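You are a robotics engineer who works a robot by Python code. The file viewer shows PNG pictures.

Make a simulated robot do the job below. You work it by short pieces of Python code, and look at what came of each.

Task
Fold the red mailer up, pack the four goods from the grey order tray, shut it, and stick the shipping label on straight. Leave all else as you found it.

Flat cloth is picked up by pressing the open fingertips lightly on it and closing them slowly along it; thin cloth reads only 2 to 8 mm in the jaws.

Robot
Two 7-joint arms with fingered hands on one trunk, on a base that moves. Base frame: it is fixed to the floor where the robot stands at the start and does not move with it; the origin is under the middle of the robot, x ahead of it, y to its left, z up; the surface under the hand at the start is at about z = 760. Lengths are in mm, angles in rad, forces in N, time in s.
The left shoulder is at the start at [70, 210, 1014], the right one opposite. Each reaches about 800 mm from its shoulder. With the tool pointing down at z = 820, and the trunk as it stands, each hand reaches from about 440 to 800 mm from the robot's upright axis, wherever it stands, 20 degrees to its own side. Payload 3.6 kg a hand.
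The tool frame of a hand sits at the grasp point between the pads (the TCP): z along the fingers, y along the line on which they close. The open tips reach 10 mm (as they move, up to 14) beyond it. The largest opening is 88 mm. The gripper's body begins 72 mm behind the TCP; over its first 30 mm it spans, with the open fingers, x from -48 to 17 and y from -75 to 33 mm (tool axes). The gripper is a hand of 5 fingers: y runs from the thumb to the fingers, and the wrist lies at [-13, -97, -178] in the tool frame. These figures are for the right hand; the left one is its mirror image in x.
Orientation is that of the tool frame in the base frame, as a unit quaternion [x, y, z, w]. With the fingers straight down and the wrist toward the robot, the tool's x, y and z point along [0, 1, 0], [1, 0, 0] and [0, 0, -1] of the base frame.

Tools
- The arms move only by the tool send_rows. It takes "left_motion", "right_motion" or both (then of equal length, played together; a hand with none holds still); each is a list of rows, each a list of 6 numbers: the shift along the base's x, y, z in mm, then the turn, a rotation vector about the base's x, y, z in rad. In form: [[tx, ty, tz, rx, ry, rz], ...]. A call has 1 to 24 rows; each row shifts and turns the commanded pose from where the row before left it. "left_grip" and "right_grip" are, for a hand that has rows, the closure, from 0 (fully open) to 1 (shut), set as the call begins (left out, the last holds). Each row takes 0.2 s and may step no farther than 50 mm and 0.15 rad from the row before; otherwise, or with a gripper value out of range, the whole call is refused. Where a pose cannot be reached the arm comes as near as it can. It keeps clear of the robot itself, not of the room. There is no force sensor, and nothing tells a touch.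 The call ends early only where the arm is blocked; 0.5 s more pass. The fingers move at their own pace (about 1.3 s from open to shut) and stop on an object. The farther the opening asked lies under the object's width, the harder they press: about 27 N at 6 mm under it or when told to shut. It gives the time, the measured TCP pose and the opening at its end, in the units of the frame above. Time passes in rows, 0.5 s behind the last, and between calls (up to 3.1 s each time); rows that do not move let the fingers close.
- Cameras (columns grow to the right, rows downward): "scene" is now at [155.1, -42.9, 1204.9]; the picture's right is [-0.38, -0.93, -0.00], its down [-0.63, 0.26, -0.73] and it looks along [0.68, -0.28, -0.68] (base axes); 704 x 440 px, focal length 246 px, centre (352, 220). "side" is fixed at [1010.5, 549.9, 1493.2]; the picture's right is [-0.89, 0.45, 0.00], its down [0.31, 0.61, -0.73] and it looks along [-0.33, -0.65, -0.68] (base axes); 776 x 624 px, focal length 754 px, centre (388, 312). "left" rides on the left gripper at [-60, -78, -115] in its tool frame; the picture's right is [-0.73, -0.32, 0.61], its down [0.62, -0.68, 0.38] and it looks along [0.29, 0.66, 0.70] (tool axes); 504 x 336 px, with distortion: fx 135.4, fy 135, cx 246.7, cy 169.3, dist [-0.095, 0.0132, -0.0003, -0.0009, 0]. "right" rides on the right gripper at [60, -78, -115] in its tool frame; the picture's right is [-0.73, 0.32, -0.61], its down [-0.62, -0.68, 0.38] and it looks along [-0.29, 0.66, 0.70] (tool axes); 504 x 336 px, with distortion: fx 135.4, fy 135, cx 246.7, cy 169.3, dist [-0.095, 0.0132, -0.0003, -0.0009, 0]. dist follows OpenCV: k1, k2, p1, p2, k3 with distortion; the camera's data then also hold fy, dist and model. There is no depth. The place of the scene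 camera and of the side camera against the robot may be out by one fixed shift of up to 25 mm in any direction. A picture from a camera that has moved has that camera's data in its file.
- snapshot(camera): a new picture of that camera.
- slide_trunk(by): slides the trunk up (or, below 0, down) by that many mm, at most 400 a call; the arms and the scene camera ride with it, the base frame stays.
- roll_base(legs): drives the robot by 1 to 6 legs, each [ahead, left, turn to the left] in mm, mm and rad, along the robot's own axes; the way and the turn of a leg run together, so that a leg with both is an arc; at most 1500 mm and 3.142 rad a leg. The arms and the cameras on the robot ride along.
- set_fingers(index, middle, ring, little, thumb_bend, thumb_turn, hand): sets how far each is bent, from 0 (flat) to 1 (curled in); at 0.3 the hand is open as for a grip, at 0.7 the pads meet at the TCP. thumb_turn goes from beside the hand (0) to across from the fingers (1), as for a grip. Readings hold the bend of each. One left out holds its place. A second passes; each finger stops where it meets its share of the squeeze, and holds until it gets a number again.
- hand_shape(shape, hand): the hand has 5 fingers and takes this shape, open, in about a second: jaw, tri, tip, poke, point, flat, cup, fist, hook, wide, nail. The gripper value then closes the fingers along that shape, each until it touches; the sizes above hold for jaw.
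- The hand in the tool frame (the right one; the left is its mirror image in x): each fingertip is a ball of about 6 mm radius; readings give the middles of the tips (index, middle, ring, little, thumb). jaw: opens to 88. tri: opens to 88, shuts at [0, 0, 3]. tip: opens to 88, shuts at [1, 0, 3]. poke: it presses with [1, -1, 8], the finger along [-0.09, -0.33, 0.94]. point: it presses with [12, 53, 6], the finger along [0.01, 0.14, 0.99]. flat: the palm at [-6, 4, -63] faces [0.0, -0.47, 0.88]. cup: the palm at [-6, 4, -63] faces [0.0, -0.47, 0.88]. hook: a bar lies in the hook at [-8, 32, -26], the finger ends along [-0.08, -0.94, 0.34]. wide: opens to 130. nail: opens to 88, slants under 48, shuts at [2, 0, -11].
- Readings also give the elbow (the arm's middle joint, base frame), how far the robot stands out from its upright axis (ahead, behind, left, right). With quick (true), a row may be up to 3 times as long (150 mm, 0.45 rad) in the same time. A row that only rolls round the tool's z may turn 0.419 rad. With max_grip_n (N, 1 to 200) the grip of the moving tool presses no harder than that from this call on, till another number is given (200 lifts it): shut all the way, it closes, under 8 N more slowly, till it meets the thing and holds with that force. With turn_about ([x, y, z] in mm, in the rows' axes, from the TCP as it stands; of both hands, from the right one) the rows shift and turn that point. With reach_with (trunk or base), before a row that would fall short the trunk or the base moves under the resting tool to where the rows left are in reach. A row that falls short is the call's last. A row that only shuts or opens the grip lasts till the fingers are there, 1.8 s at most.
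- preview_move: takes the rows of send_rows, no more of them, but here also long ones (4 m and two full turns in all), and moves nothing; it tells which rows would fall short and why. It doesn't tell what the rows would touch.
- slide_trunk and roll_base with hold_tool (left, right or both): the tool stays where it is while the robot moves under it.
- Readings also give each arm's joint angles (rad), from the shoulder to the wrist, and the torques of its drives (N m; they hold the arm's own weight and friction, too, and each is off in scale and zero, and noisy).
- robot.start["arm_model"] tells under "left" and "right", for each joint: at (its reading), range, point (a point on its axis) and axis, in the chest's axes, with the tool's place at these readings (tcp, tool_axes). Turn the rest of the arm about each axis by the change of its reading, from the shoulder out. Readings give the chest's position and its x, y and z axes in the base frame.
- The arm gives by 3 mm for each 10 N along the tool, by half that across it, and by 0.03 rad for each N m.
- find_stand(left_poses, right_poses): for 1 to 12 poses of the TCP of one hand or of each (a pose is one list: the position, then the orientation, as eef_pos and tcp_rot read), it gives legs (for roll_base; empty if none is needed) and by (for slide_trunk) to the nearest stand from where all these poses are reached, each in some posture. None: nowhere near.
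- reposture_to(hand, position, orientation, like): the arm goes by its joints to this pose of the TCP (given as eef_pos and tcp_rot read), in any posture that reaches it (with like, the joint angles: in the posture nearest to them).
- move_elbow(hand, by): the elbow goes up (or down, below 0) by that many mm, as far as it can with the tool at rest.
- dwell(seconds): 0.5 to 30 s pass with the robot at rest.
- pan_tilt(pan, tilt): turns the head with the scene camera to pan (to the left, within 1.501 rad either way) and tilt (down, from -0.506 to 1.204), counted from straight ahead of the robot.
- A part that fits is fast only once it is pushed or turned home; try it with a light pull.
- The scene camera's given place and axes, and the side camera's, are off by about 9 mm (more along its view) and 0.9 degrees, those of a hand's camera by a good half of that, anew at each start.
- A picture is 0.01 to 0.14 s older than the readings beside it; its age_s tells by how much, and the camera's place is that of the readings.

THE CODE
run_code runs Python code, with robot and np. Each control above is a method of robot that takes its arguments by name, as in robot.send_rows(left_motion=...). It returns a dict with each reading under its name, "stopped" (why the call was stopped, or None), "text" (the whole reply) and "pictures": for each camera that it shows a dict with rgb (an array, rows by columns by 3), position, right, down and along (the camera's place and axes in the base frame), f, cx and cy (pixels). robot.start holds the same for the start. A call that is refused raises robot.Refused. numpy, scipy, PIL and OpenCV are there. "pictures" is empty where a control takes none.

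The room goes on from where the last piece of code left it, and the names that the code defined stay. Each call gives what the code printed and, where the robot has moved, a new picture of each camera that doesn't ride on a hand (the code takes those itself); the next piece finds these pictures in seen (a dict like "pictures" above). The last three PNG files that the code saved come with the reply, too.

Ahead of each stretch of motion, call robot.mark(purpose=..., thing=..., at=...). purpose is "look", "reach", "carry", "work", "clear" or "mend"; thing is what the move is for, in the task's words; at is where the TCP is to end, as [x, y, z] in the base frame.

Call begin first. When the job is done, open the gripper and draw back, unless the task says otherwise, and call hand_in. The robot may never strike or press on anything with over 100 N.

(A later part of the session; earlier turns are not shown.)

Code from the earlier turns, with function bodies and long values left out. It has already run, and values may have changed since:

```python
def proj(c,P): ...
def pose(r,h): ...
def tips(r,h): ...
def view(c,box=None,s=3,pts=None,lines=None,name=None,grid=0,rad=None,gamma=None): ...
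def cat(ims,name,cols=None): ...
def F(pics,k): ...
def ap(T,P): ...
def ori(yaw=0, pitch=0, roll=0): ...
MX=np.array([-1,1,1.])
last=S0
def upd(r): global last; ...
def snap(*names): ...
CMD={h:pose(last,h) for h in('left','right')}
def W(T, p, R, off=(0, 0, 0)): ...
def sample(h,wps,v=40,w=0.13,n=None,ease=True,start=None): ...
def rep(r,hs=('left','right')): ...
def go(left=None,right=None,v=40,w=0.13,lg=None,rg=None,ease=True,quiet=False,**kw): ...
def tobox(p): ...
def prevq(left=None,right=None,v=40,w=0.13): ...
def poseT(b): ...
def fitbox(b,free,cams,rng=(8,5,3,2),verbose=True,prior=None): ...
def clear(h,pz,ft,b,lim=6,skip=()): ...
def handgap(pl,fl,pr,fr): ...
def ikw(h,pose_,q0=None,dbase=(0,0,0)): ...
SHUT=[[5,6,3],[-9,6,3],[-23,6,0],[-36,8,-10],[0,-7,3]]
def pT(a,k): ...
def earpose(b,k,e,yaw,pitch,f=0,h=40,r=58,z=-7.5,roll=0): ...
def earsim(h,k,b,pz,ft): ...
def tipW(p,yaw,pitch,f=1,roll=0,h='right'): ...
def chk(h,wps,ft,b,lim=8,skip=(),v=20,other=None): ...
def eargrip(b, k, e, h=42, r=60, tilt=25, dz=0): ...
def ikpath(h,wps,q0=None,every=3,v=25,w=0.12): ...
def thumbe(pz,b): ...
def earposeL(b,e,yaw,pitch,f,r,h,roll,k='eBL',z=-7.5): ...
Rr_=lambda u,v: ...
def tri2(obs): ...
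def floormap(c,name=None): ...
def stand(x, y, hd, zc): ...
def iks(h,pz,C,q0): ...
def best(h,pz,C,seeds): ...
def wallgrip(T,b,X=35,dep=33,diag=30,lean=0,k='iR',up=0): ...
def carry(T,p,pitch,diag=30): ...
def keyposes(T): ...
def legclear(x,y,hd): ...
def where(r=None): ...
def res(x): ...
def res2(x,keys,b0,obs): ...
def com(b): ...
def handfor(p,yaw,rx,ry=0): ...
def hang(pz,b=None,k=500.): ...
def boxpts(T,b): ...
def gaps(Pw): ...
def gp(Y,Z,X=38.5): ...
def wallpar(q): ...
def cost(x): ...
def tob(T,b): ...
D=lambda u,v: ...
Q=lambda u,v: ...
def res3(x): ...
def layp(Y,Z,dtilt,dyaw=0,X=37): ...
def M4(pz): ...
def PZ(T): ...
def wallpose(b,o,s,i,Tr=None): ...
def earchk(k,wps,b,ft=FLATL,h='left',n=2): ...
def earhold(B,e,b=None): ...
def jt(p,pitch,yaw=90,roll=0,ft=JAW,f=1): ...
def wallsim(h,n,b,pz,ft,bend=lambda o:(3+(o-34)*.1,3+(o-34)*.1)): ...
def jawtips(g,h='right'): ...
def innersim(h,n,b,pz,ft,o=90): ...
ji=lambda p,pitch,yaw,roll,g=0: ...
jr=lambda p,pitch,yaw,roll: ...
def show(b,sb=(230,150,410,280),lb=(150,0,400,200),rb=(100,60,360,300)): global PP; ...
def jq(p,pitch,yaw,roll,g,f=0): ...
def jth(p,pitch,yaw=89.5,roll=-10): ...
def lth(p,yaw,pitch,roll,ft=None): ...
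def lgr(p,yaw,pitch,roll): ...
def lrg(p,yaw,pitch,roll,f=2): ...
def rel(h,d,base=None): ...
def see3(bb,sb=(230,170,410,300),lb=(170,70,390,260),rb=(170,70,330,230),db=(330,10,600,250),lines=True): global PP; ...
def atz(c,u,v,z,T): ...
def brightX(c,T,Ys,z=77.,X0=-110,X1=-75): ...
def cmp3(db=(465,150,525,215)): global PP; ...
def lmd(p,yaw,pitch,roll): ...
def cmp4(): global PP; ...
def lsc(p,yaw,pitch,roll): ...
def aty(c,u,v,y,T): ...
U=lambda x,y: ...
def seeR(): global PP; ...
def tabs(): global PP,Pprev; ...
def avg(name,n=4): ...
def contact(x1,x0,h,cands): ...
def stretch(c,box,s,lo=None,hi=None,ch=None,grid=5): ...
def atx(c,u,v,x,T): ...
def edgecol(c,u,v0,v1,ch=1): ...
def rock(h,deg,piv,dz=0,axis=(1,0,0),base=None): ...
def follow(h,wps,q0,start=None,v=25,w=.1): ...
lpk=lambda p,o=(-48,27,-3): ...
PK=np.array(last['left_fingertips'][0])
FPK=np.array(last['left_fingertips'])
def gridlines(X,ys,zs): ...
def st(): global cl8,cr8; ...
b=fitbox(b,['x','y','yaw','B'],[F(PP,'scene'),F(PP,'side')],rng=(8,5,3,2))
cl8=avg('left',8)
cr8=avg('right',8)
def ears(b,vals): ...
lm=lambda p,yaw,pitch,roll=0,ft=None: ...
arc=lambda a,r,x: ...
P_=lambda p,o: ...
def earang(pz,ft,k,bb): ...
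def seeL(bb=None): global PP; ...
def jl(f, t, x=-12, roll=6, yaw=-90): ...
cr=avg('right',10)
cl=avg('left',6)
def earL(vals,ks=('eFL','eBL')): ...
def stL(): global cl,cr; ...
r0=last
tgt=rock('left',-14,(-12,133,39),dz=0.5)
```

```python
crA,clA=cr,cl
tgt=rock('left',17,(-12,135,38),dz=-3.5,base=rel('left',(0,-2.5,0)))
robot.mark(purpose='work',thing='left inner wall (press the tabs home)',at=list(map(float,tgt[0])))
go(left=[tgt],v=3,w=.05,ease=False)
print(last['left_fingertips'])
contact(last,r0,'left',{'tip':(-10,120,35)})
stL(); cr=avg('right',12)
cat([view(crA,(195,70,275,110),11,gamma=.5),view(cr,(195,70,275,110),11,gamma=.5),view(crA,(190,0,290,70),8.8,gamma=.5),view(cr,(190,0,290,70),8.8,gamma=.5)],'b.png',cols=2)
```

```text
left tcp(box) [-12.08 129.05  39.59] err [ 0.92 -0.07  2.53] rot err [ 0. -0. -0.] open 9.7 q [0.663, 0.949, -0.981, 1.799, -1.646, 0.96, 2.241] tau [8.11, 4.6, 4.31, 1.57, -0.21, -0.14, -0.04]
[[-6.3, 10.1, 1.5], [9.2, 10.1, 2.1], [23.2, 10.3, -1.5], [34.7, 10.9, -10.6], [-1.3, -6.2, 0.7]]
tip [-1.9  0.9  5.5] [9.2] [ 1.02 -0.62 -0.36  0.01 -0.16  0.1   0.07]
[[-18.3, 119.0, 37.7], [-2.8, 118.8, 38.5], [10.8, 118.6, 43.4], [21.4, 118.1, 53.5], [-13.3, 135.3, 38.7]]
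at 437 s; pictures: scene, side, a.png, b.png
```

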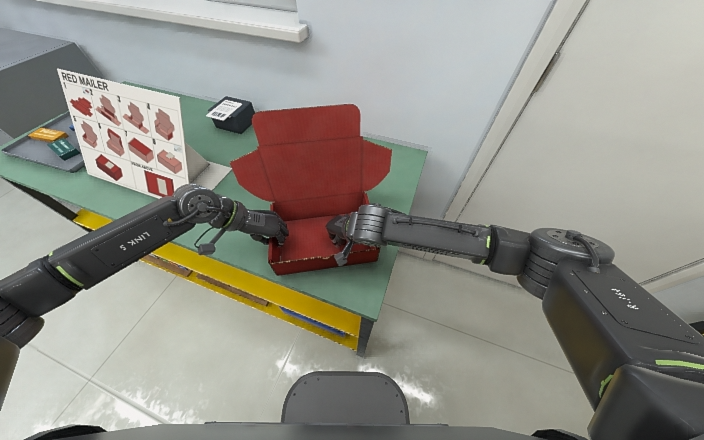

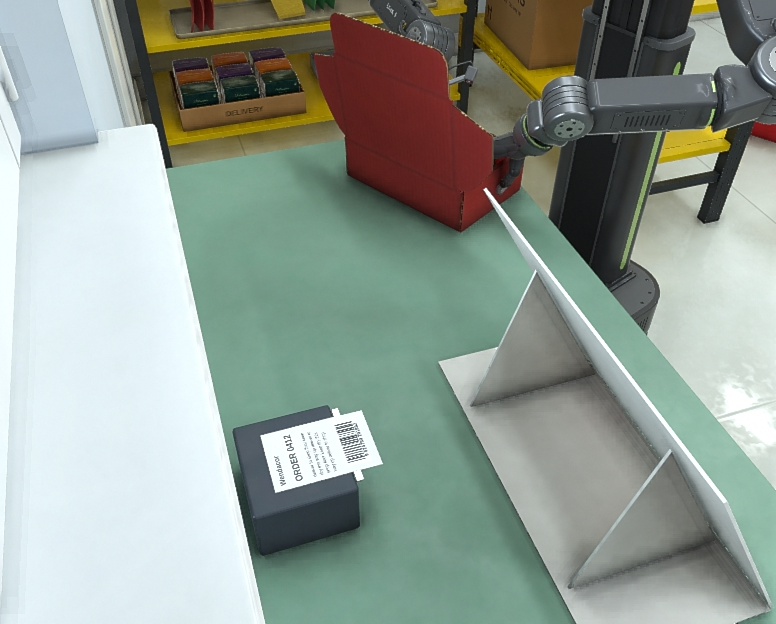

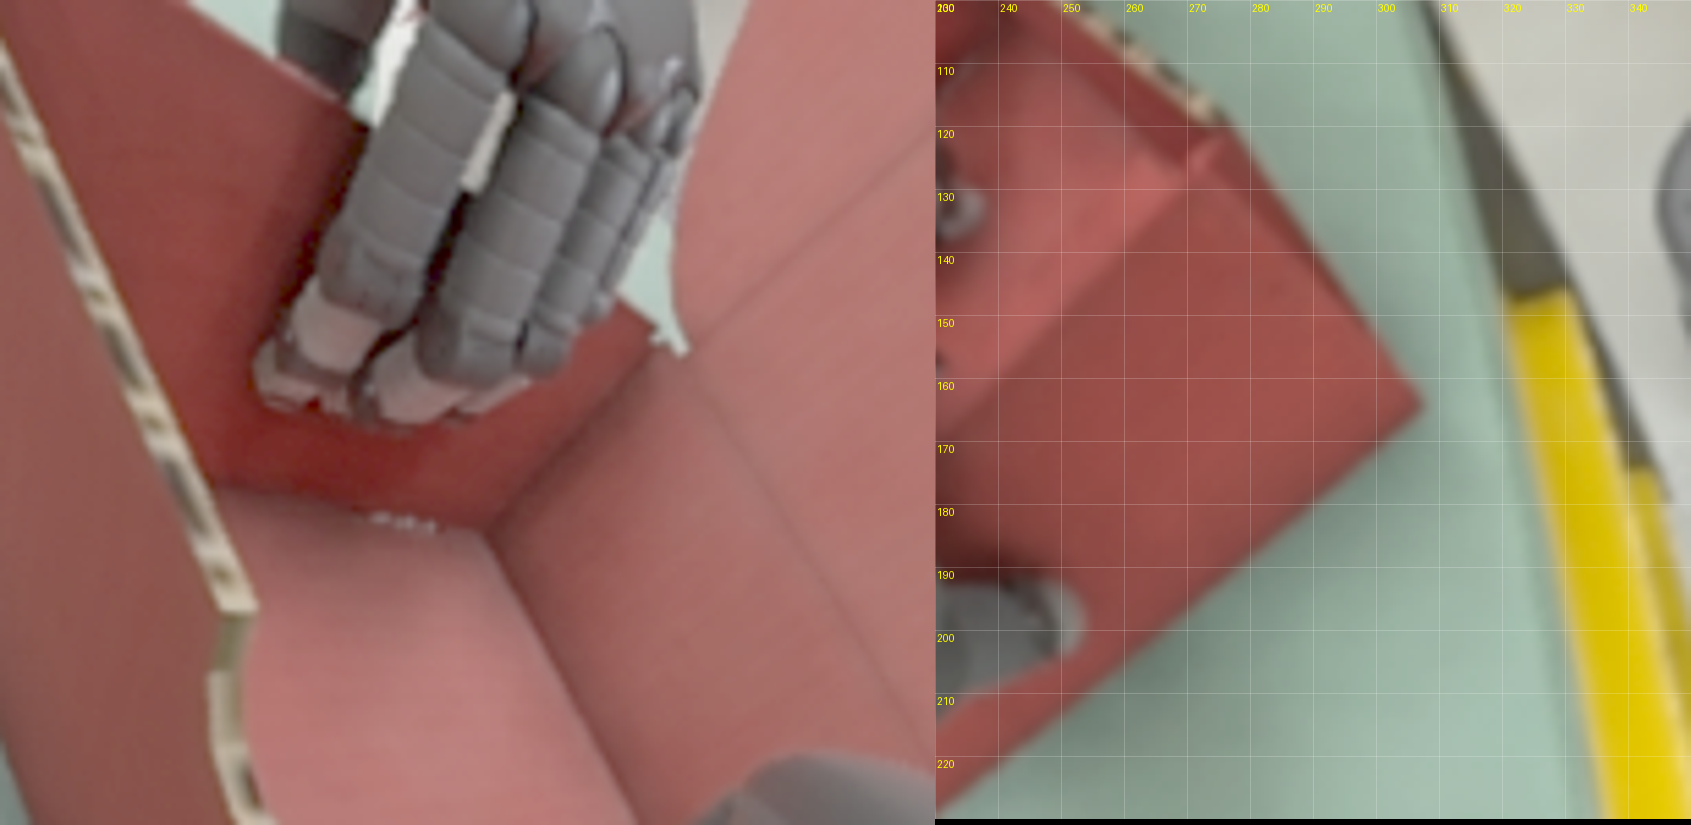

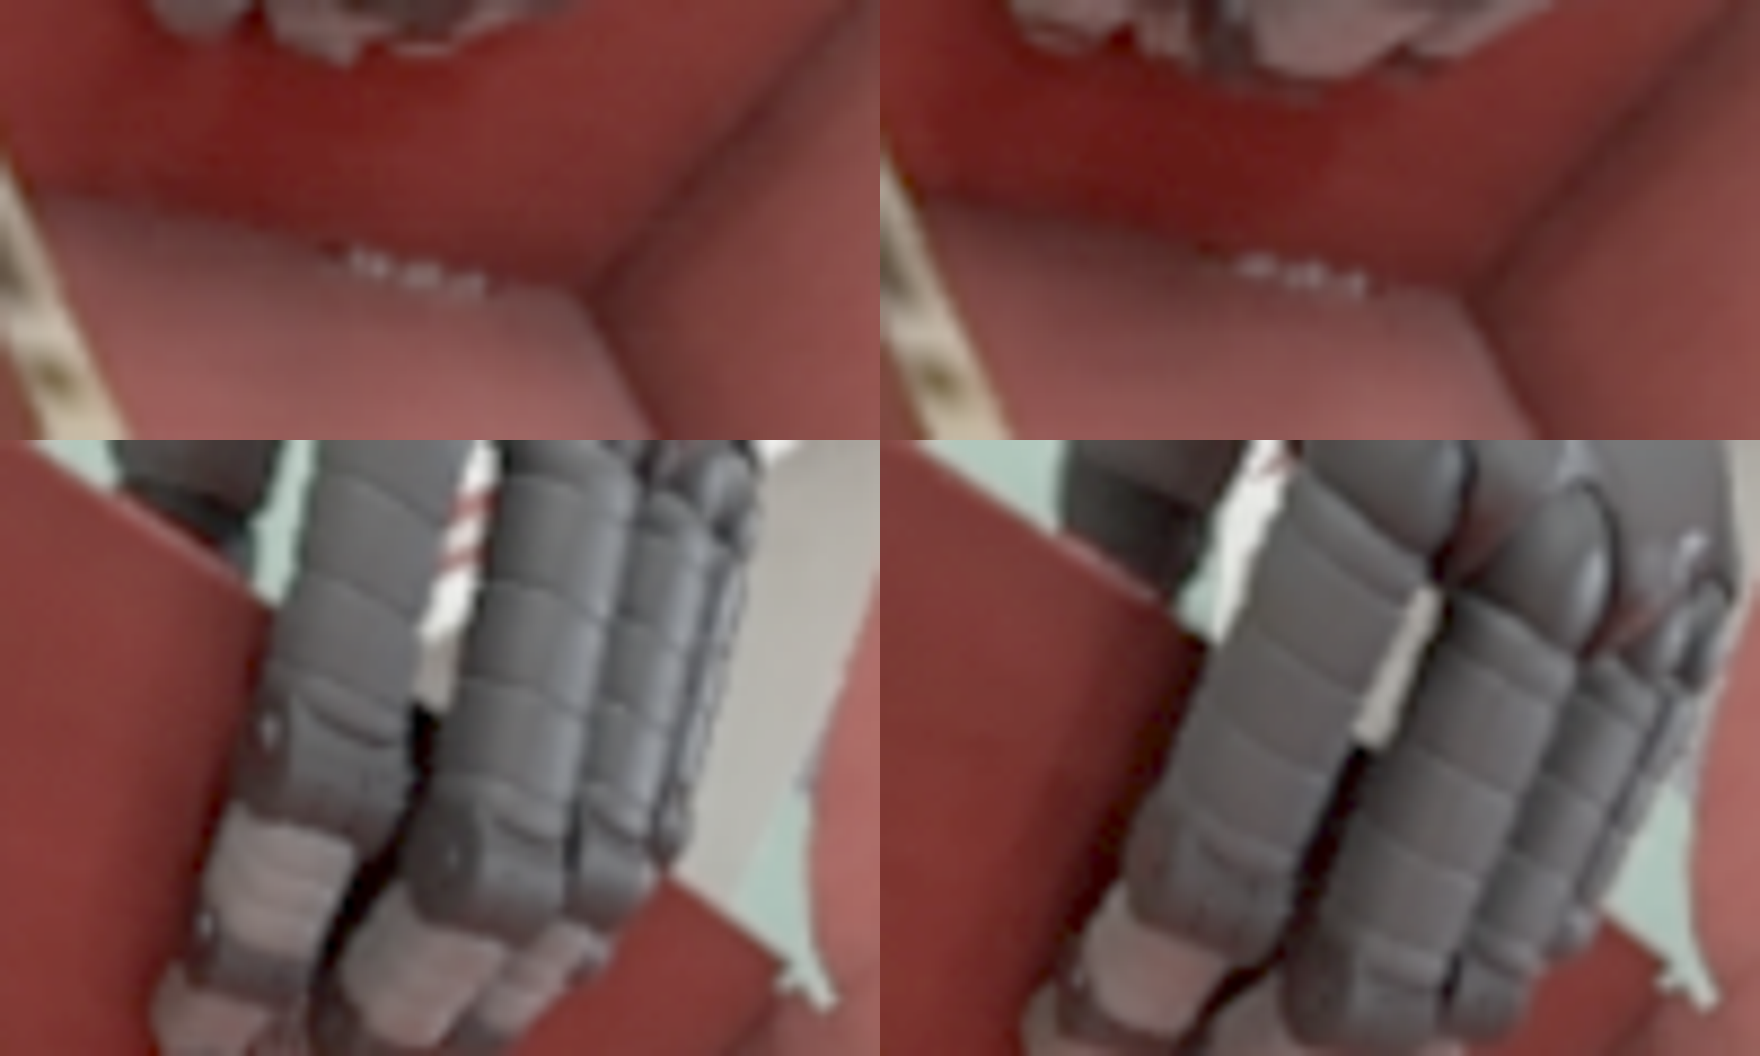

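```python
b.update(oL=90,sL=75,iL=105,eFL=90,eBL=90)
PP=snap('scene','side','left','right'); b=fitbox(b,['x','y','yaw','B'],[F(PP,'scene'),F(PP,'side')],rng=(6,3,2)); TB=poseT(b)
print(np.round(tobox(tips(last,'left')),1).tolist())
PKR=PK*MX; FPKR=FPK*MX; print(PKR)
OR=(38,26,-3)
rpk=lambda p,o=OR: W(TB,np.array(p,float),ori(*o),PKR)
pl=pose(last,'left'); fl=last['left_fingertips']
for o in [(38,26,-3),(30,22,0),(25,18,0),(38,18,0)]:
    pz=rpk((-66,117,84),o); print(o,handgap(pl,fl,pz,FPKR),clear('right',pz,FPKR,b,lim=10,skip=('oL','sL','iL')),ikw('right',pz,np.array(last['right_joint angles']))[:4])
wr=[rel('right',(0,0,60)),W(TB,(-30,-10,112),ori(34,10,0)),W(TB,(-62,70,122),ori(34,21,0))]
print([handgap(pl,fl,pz,SHUT)+' '+clear('right',pz,SHUT,b,lim=10) for pz in sample('right',wr,25,.13)])
print(prevq(right=wr))
```

```text
n [105, 81] med 0.6 {'x': (-39.1, 0.6), 'y': (-44.4, 0.9), 'yaw': (28.7, 0.2), 'B': (84.0, 0.2)}
[[-18.0, 113.9, 37.7], [-2.6, 113.6, 38.5], [11.1, 113.2, 43.4], [21.7, 112.6, 53.5], [-12.8, 130.2, 38.7]]
[1.9 0.6 3. ]
(38, 26, -3) palm-middle 9 eFL:index 2 (array([ 0.59,  0.22, -1.31,  1.94, -0.07, -0.97,  0.74]), np.float64(3.314512409159136e-13), np.float64(8.743482506933505e-16), np.float64(0.4461699998072397))
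(30, 22, 0) palm-middle 7 eFL:index 2 (array([ 0.55,  0.15, -1.28,  1.93, -0.1 , -1.13,  0.81]), np.float64(8.526512829121202e-14), np.float64(5.264752124209041e-16), np.float64(0.2823415344638074))
(25, 18, 0) palm-index 5 eFL:index 2 (array([ 0.57,  0.1 , -1.28,  1.91, -0.1 , -1.27,  0.85]), np.float64(8.038873388460929e-14), np.float64(1.0335079602787282e-16), np.float64(0.1460386432468741))
(38, 18, 0) palm-middle 4 eFL:index 2 (array([ 0.8 ,  0.22, -1.43,  1.91,  0.15, -1.06,  0.87]), np.float64(2.2914314707516465e-13), np.float64(7.109995839358472e-16), np.float64(0.3527556484218417))
['middle-index 92 base:thumb 4 | bench:thumb 5', 'middle-index 89 ', 'middle-index 91 ', 'middle-index 88 ', 'middle-index 88 ', 'middle-index 84 ', 'index-index 70 ', 'index-index 56 ', 'palm-index 42 ', 'palm-index 37 ']
7 rows: every row is in reach
at 437 s; pictures: scene, side
```

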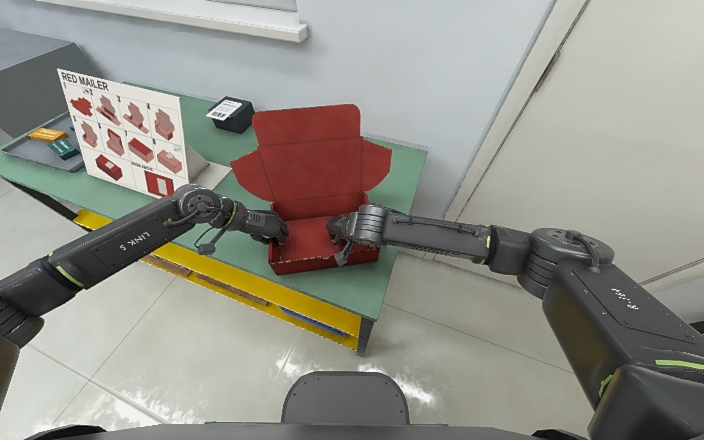

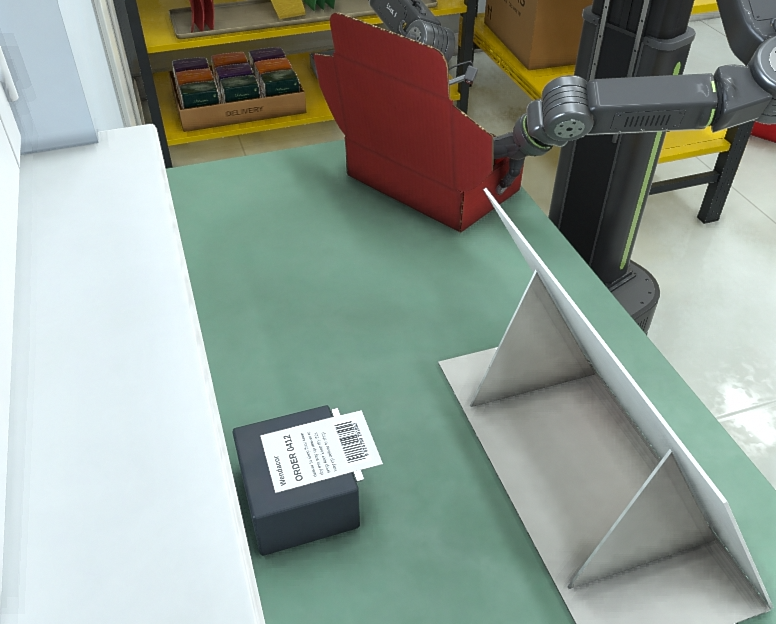

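```python
OR=(38,29,-3)
robot.mark(purpose='reach',thing='top of the left side wall',at=list(map(float,rpk((-68,116,96),OR)[0])))
go(right=wr,v=35)
r=upd(robot.hand_shape(shape='poke',hand='right')); print(r['right_fingertips'])
wr2=[rpk((-68,110,108),OR),rpk((-68,117,95),OR)]
pv=prevq(right=wr2,v=15); print(pv); assert 'every row' in pv
go(right=wr2,v=14)
print(last['right_fingertips'],last['left_fingertips'])
PKR=np.array(last['right_fingertips'][0]); FPKR=np.array(last['right_fingertips'])
GL=gridlines(-76,[115,120,125,130],[70,75,80,85,90])
def stR():
    global cr8,cl8
    cr8=avg('right',12); cl8=avg('left',8); tp=tips(last,'right'); print(np.round(tobox(tp[0]),1),last['right_fingertips'][0]); print(np.round(tobox(tips(last,'left')),1).tolist())
    contact(last,r0,'right',{'tip':tobox(tp[0])})
    u,v=proj(cr8,ap(TB,np.array([[-76,121,82.]])))[0]; bx=(int(u)-25,int(v)-25,int(u)+25,int(v)+25)
    cat([view(cr8,bx,13,gamma=.55),view(cr8,bx,13,gamma=.55,lines=GL,pts=tp[:1],rad=6),view(cl8,(220,85,300,165),8.1,gamma=.55,grid=10,pts=tp[:1],rad=6)],'a.png')
r0=last; stR()
```

```text
right tcp(box) [-66.52  73.29 121.59] err [-4.52  3.29 -0.41] rot err [-0.01  0.   -0.01] open 0.0 q [0.911, 0.344, -1.471, 2.091, 0.134, -1.145, 1.026] tau [9.6, 0.89, 4.71, 2.3, -0.43, 0.5, 0.01]
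[[0.7, 3.1, 2.4], [-8.5, -3.0, -36.9], [-20.5, -5.0, -43.2], [-31.8, -6.9, -46.1], [10.0, 1.8, -31.8]]
5 rows: every row is in reach
right tcp(box) [-70.16 116.04  96.89] err [-1.7   1.65 -0.54] rot err [-0.01  0.   -0.01] open 0.0 q [0.806, 0.26, -1.532, 1.981, -0.134, -1.011, 1.042] tau [8.44, -0.82, 4.1, 2.91, -0.63, 0.46, 0.05]
[[1.8, -0.8, 3.3], [-8.1, -2.8, -39.2], [-21.2, -6.4, -45.9], [-31.4, -6.7, -52.0], [6.2, -3.0, -34.6]] [[-6.3, 10.1, 1.5], [9.2, 10.1, 2.1], [23.5, 11.2, -1.8], [34.1, 11.5, -11.1], [-1.3, -6.2, 0.7]]
[-70.5 117.9  93.5] [1.8, -0.8, 3.3]
[[-17.4, 112.9, 36.7], [-1.9, 112.6, 37.5], [12.0, 111.3, 42.7], [21.7, 111.0, 52.9], [-12.1, 129.1, 37.7]]
tip [0. 0. 0.] [0.] [0. 0. 0. 0. 0. 0. 0.]
at 443 s; pictures: scene, side, a.png
```

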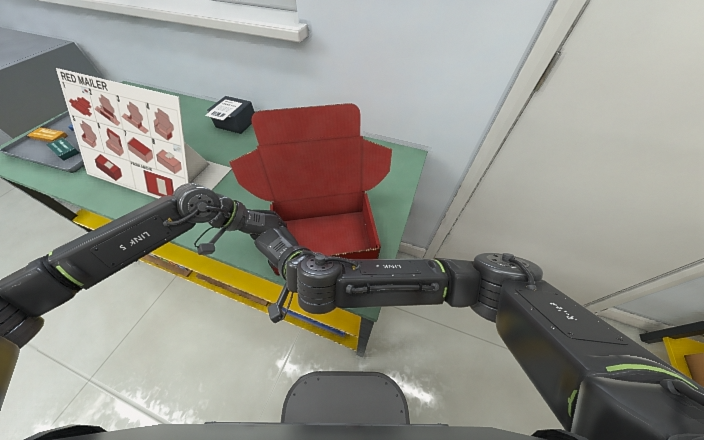

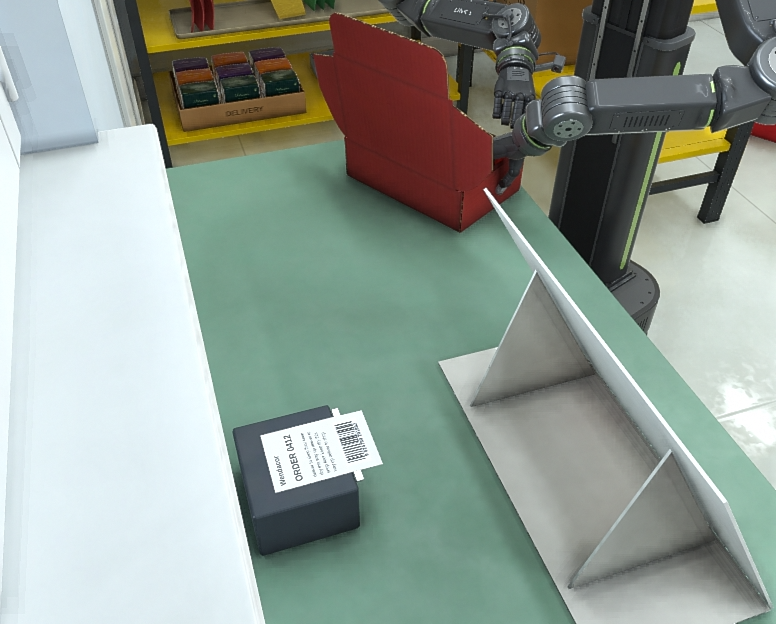

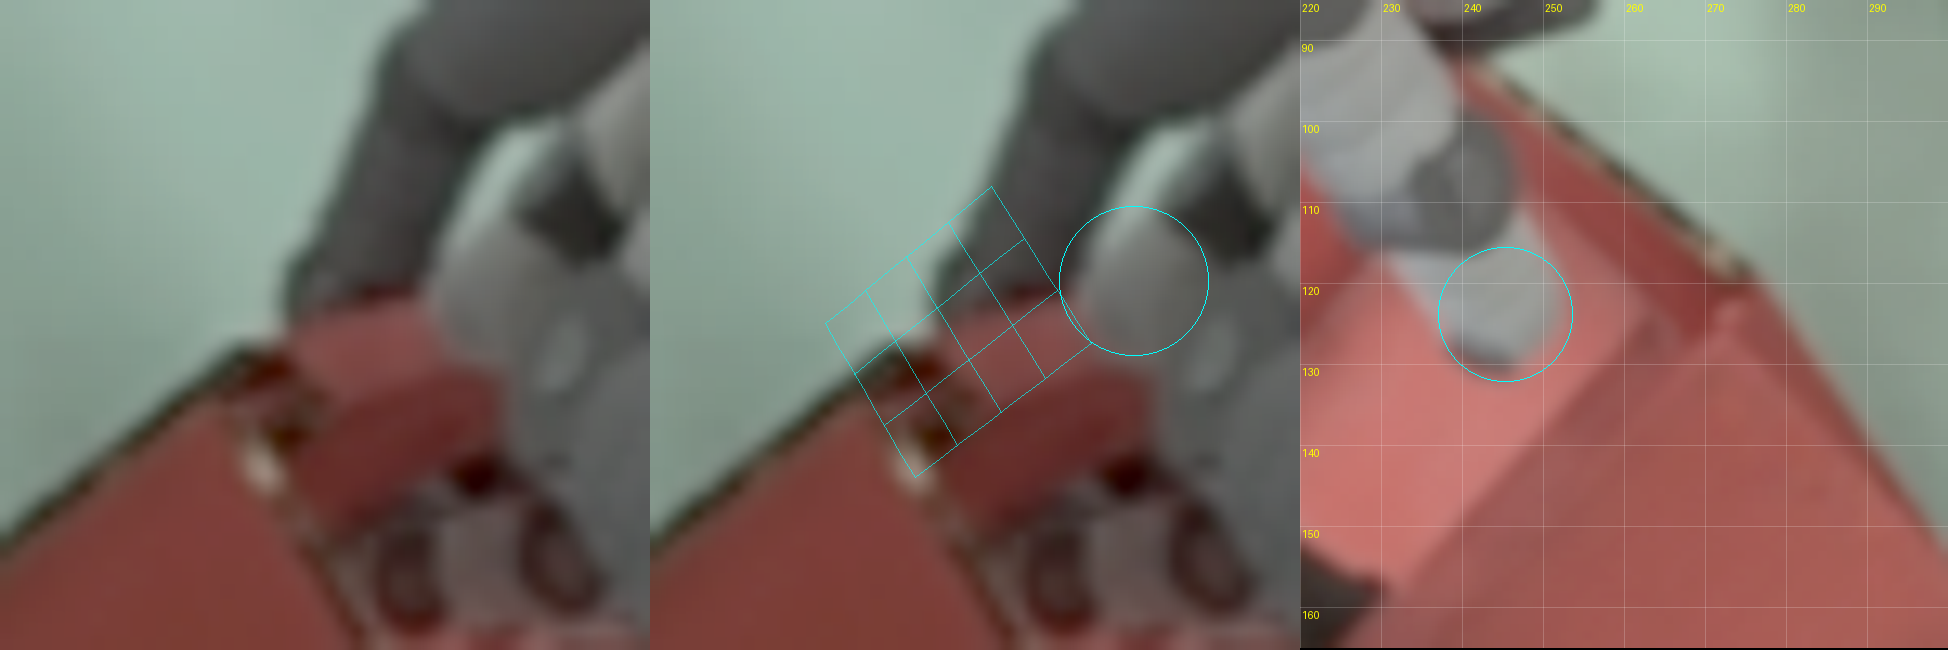

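```python
c0=np.array([-68.3,115.4]) 
wr=[rpk((c0[0],c0[1],85),OR),rpk((c0[0]-.7,c0[1]-1,78),OR),rpk((c0[0]-1.5,c0[1]-1.8,71),OR)]
robot.mark(purpose='work',thing='top of the left side wall (press the tabs home)',at=list(map(float,wr[-1][0])))
go(right=wr[:1],left=[CMD['left']],v=4,ease=False,max_grip_n=15)
print(np.round(tobox(tips(last,'right')[0]),1))
cla=avg('left',6)
go(right=wr[1:],v=2.5,ease=False)
stR()
cat([view(cla,(220,85,300,165),10,gamma=.55,grid=10),view(cl8,(220,85,300,165),10,gamma=.55,grid=10)],'b.png')
```

```text
left tcp(box) [-11.22 122.92  38.79] err [ 1.39 -1.11  1.73] rot err [-0. -0. -0.] open 8.6 q [0.665, 0.949, -0.981, 1.801, -1.644, 0.962, 2.243] tau [8.44, 5.23, 4.85, 0.5, -0.56, -0.34, -0.17]
right tcp(box) [-67.95 113.95  88.29] err [ 0.06  0.38 -0.07] rot err [-0.01  0.   -0.01] open 0.0 q [0.792, 0.265, -1.534, 1.96, -0.152, -0.983, 1.047] tau [8.14, -0.28, 3.88, 2.67, -0.37, 0.41, 0.1]
[-68.2 115.8  84.9]
right tcp(box) [-74.15 112.7   84.99] err [-4.64  0.94 10.63] rot err [ 0.01 -0.01 -0.  ] open 0.0 q [0.78, 0.281, -1.55, 1.962, -0.197, -0.958, 1.077] tau [2.51, 6.3, -3.57, -4.66, 2.16, -1.84, -0.22]
[-69.7 117.8  84.4] [1.3, 5.5, 3.8]
[[-15.5, 114.0, 37.0], [-1.9, 113.2, 38.6], [12.0, 111.8, 43.8], [23.3, 112.0, 53.2], [-11.0, 130.2, 36.9]]
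tip [-1.   2.1 22.6] [7.9] [ 1.17 -0.07 -0.35  0.01  0.14 -0.04  0.05]
at 445 s; pictures: scene, side, a.png, b.png
```

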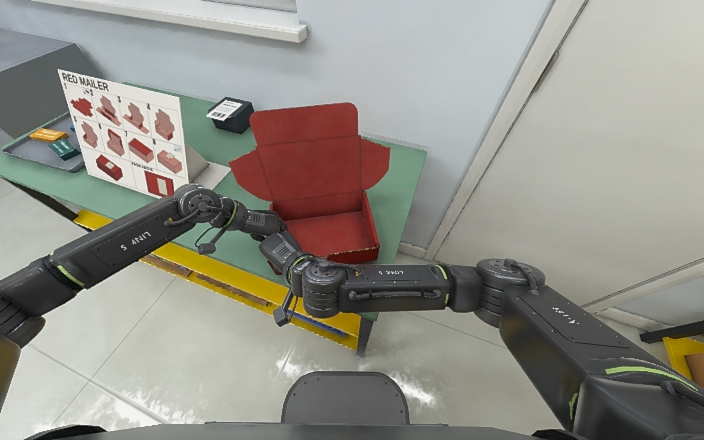

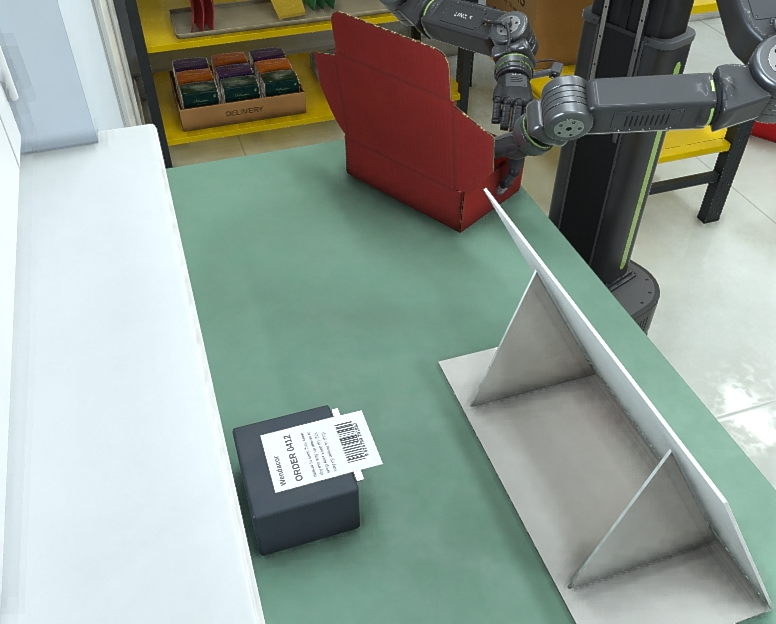

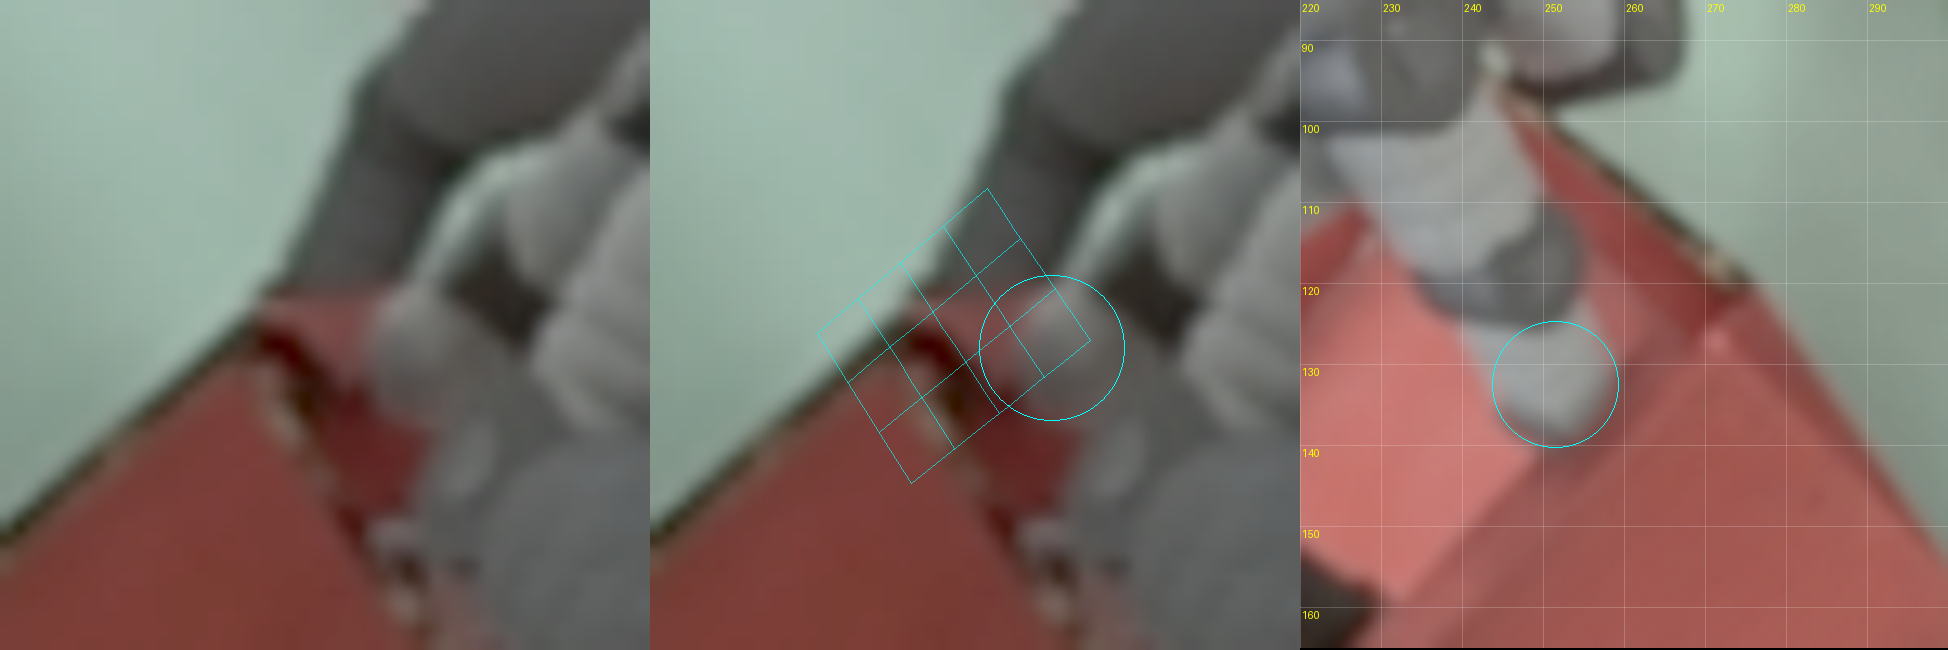

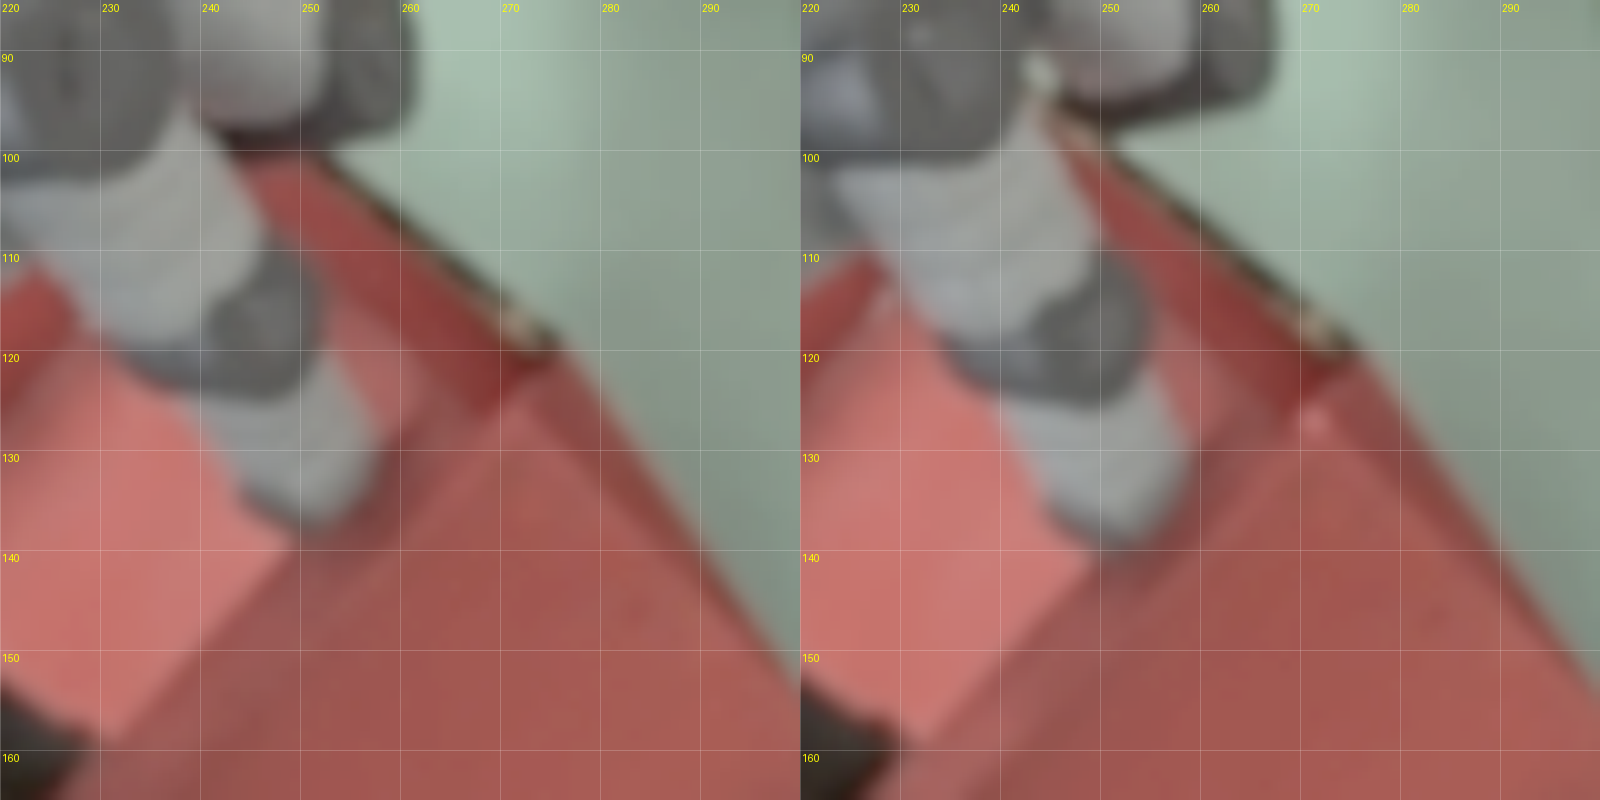

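```python
go(right=[rpk((c0[0]-2,c0[1]-2.8,64),OR)],v=2,ease=False)
stR(); clb=cl8
print(last['right_joint torques'])
cat([view(cla,(220,85,300,165),10,gamma=.55,grid=10),view(cl8,(220,85,300,165),10,gamma=.55,grid=10)],'b.png')
```

```text
right tcp(box) [-73.49 111.61  85.29] err [-3.48  0.84 17.93] rot err [ 0.02 -0.01 -0.  ] open 0.0 q [0.768, 0.286, -1.546, 1.957, -0.222, -0.941, 1.084] tau [-2.21, 8.15, -8.81, -7.38, 4.18, -2.43, -0.37]
[-67.7 119.6  84.5] [2.8, 7.8, 5.4]
[[-17.4, 115.5, 36.8], [-3.7, 115.8, 38.5], [9.7, 114.2, 43.4], [21.6, 113.7, 52.4], [-12.3, 133.1, 37.0]]
tip [ 2.2  1.1 34.5] [14.6] [ 1.54 -0.41 -0.33  0.06  0.26 -0.1   0.02]
[-2.21, 8.15, -8.81, -7.38, 4.18, -2.43, -0.37]
at 447 s; pictures: scene, side, a.png, b.png
```

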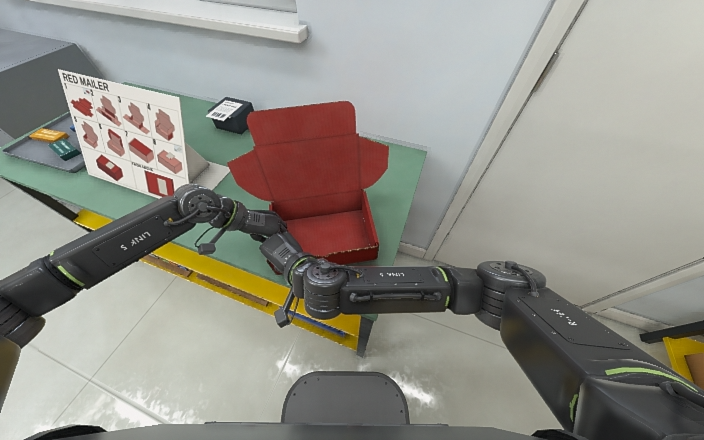

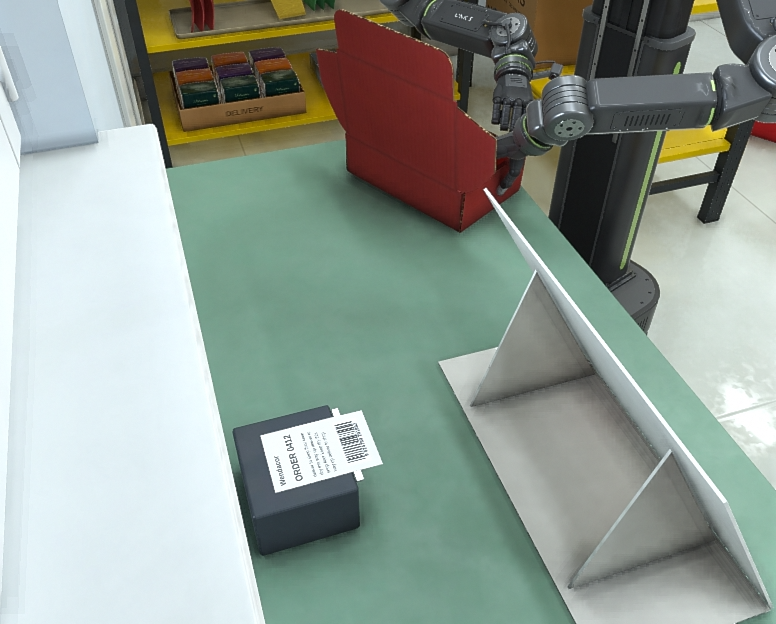

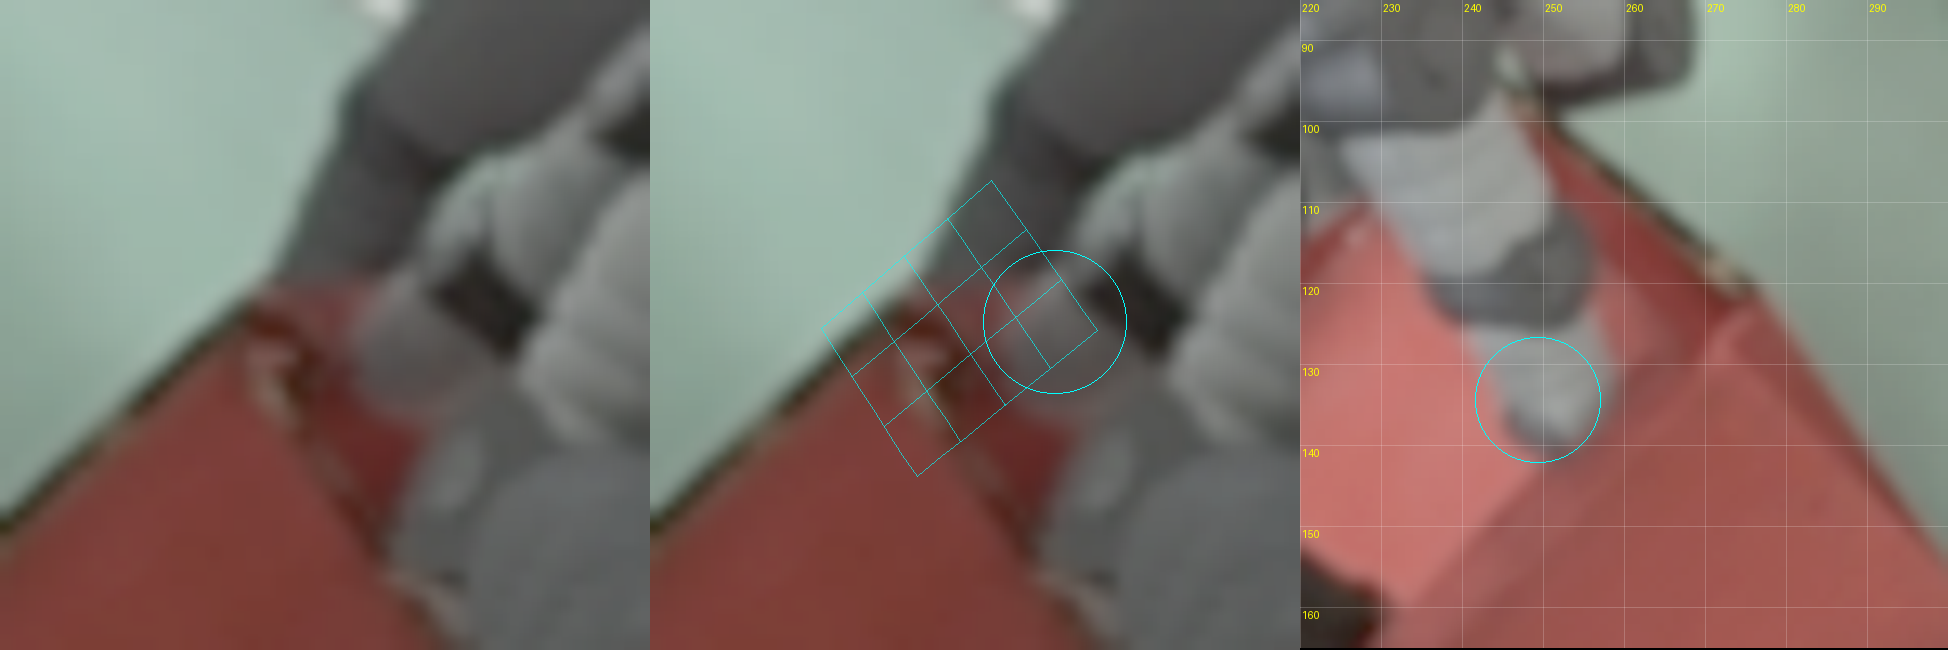

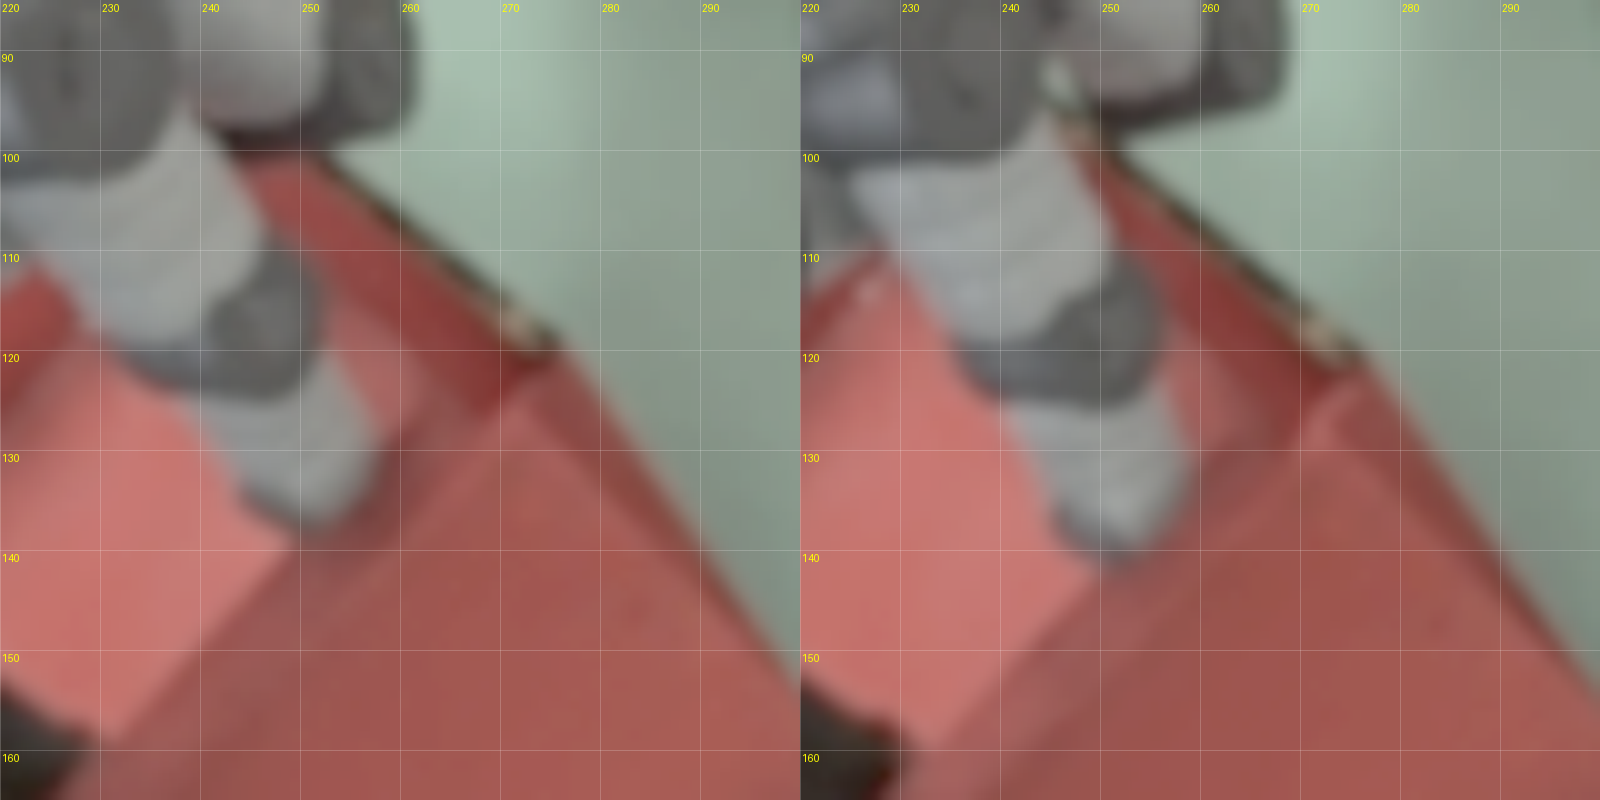

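```python
go(right=[rpk((c0[0]-.5,c0[1]-.5,82),OR)],v=6,ease=False)
cra=avg('right',8)
robot.mark(purpose='work',thing='left side wall (check that the tabs hold)',at=list(map(float,CMD['left'][0])))
go(left=[CMD['left']],lg=0.65,max_grip_n=200)
print(last['left_fingertips'])
stR()
cat([view(cra,(200,170,290,260),9,gamma=.55,grid=10),view(cr8,(200,170,290,260),9,gamma=.55,grid=10)],'b.png')
```

```text
right tcp(box) [-70.25 112.88  85.59] err [-1.75 -0.19  0.23] rot err [-0.01  0.   -0.01] open 0.0 q [0.789, 0.271, -1.543, 1.96, -0.168, -0.979, 1.056] tau [8.91, -1.29, 4.11, 3.15, -0.63, 0.61, 0.14]
left tcp(box) [-10.43 123.91  37.39] err [ 2.18 -0.12  0.33] rot err [ 0. -0. -0.] open 32.4 q [0.66, 0.951, -0.983, 1.805, -1.651, 0.956, 2.244] tau [9.61, 5.41, 6.44, 3.05, 0.34, -0.47, 0.0]
[[-4.6, 21.5, 2.4], [9.6, 21.5, 3.1], [23.0, 21.9, 0.2], [36.6, 22.8, -9.9], [-0.1, -21.5, 2.0]]
[-69.5 116.8  84.5] [1.9, 1.1, 1.9]
[[-15.3, 102.5, 35.0], [-1.1, 102.2, 35.5], [12.0, 101.6, 39.6], [24.7, 100.6, 50.9], [-9.9, 145.4, 35.0]]
tip [ 2.   2.1 -1.3] [2.7] [ 0.6   0.36 -0.11 -0.01  0.09  0.05  0.03]
at 451 s; pictures: scene, side, a.png, b.png
```

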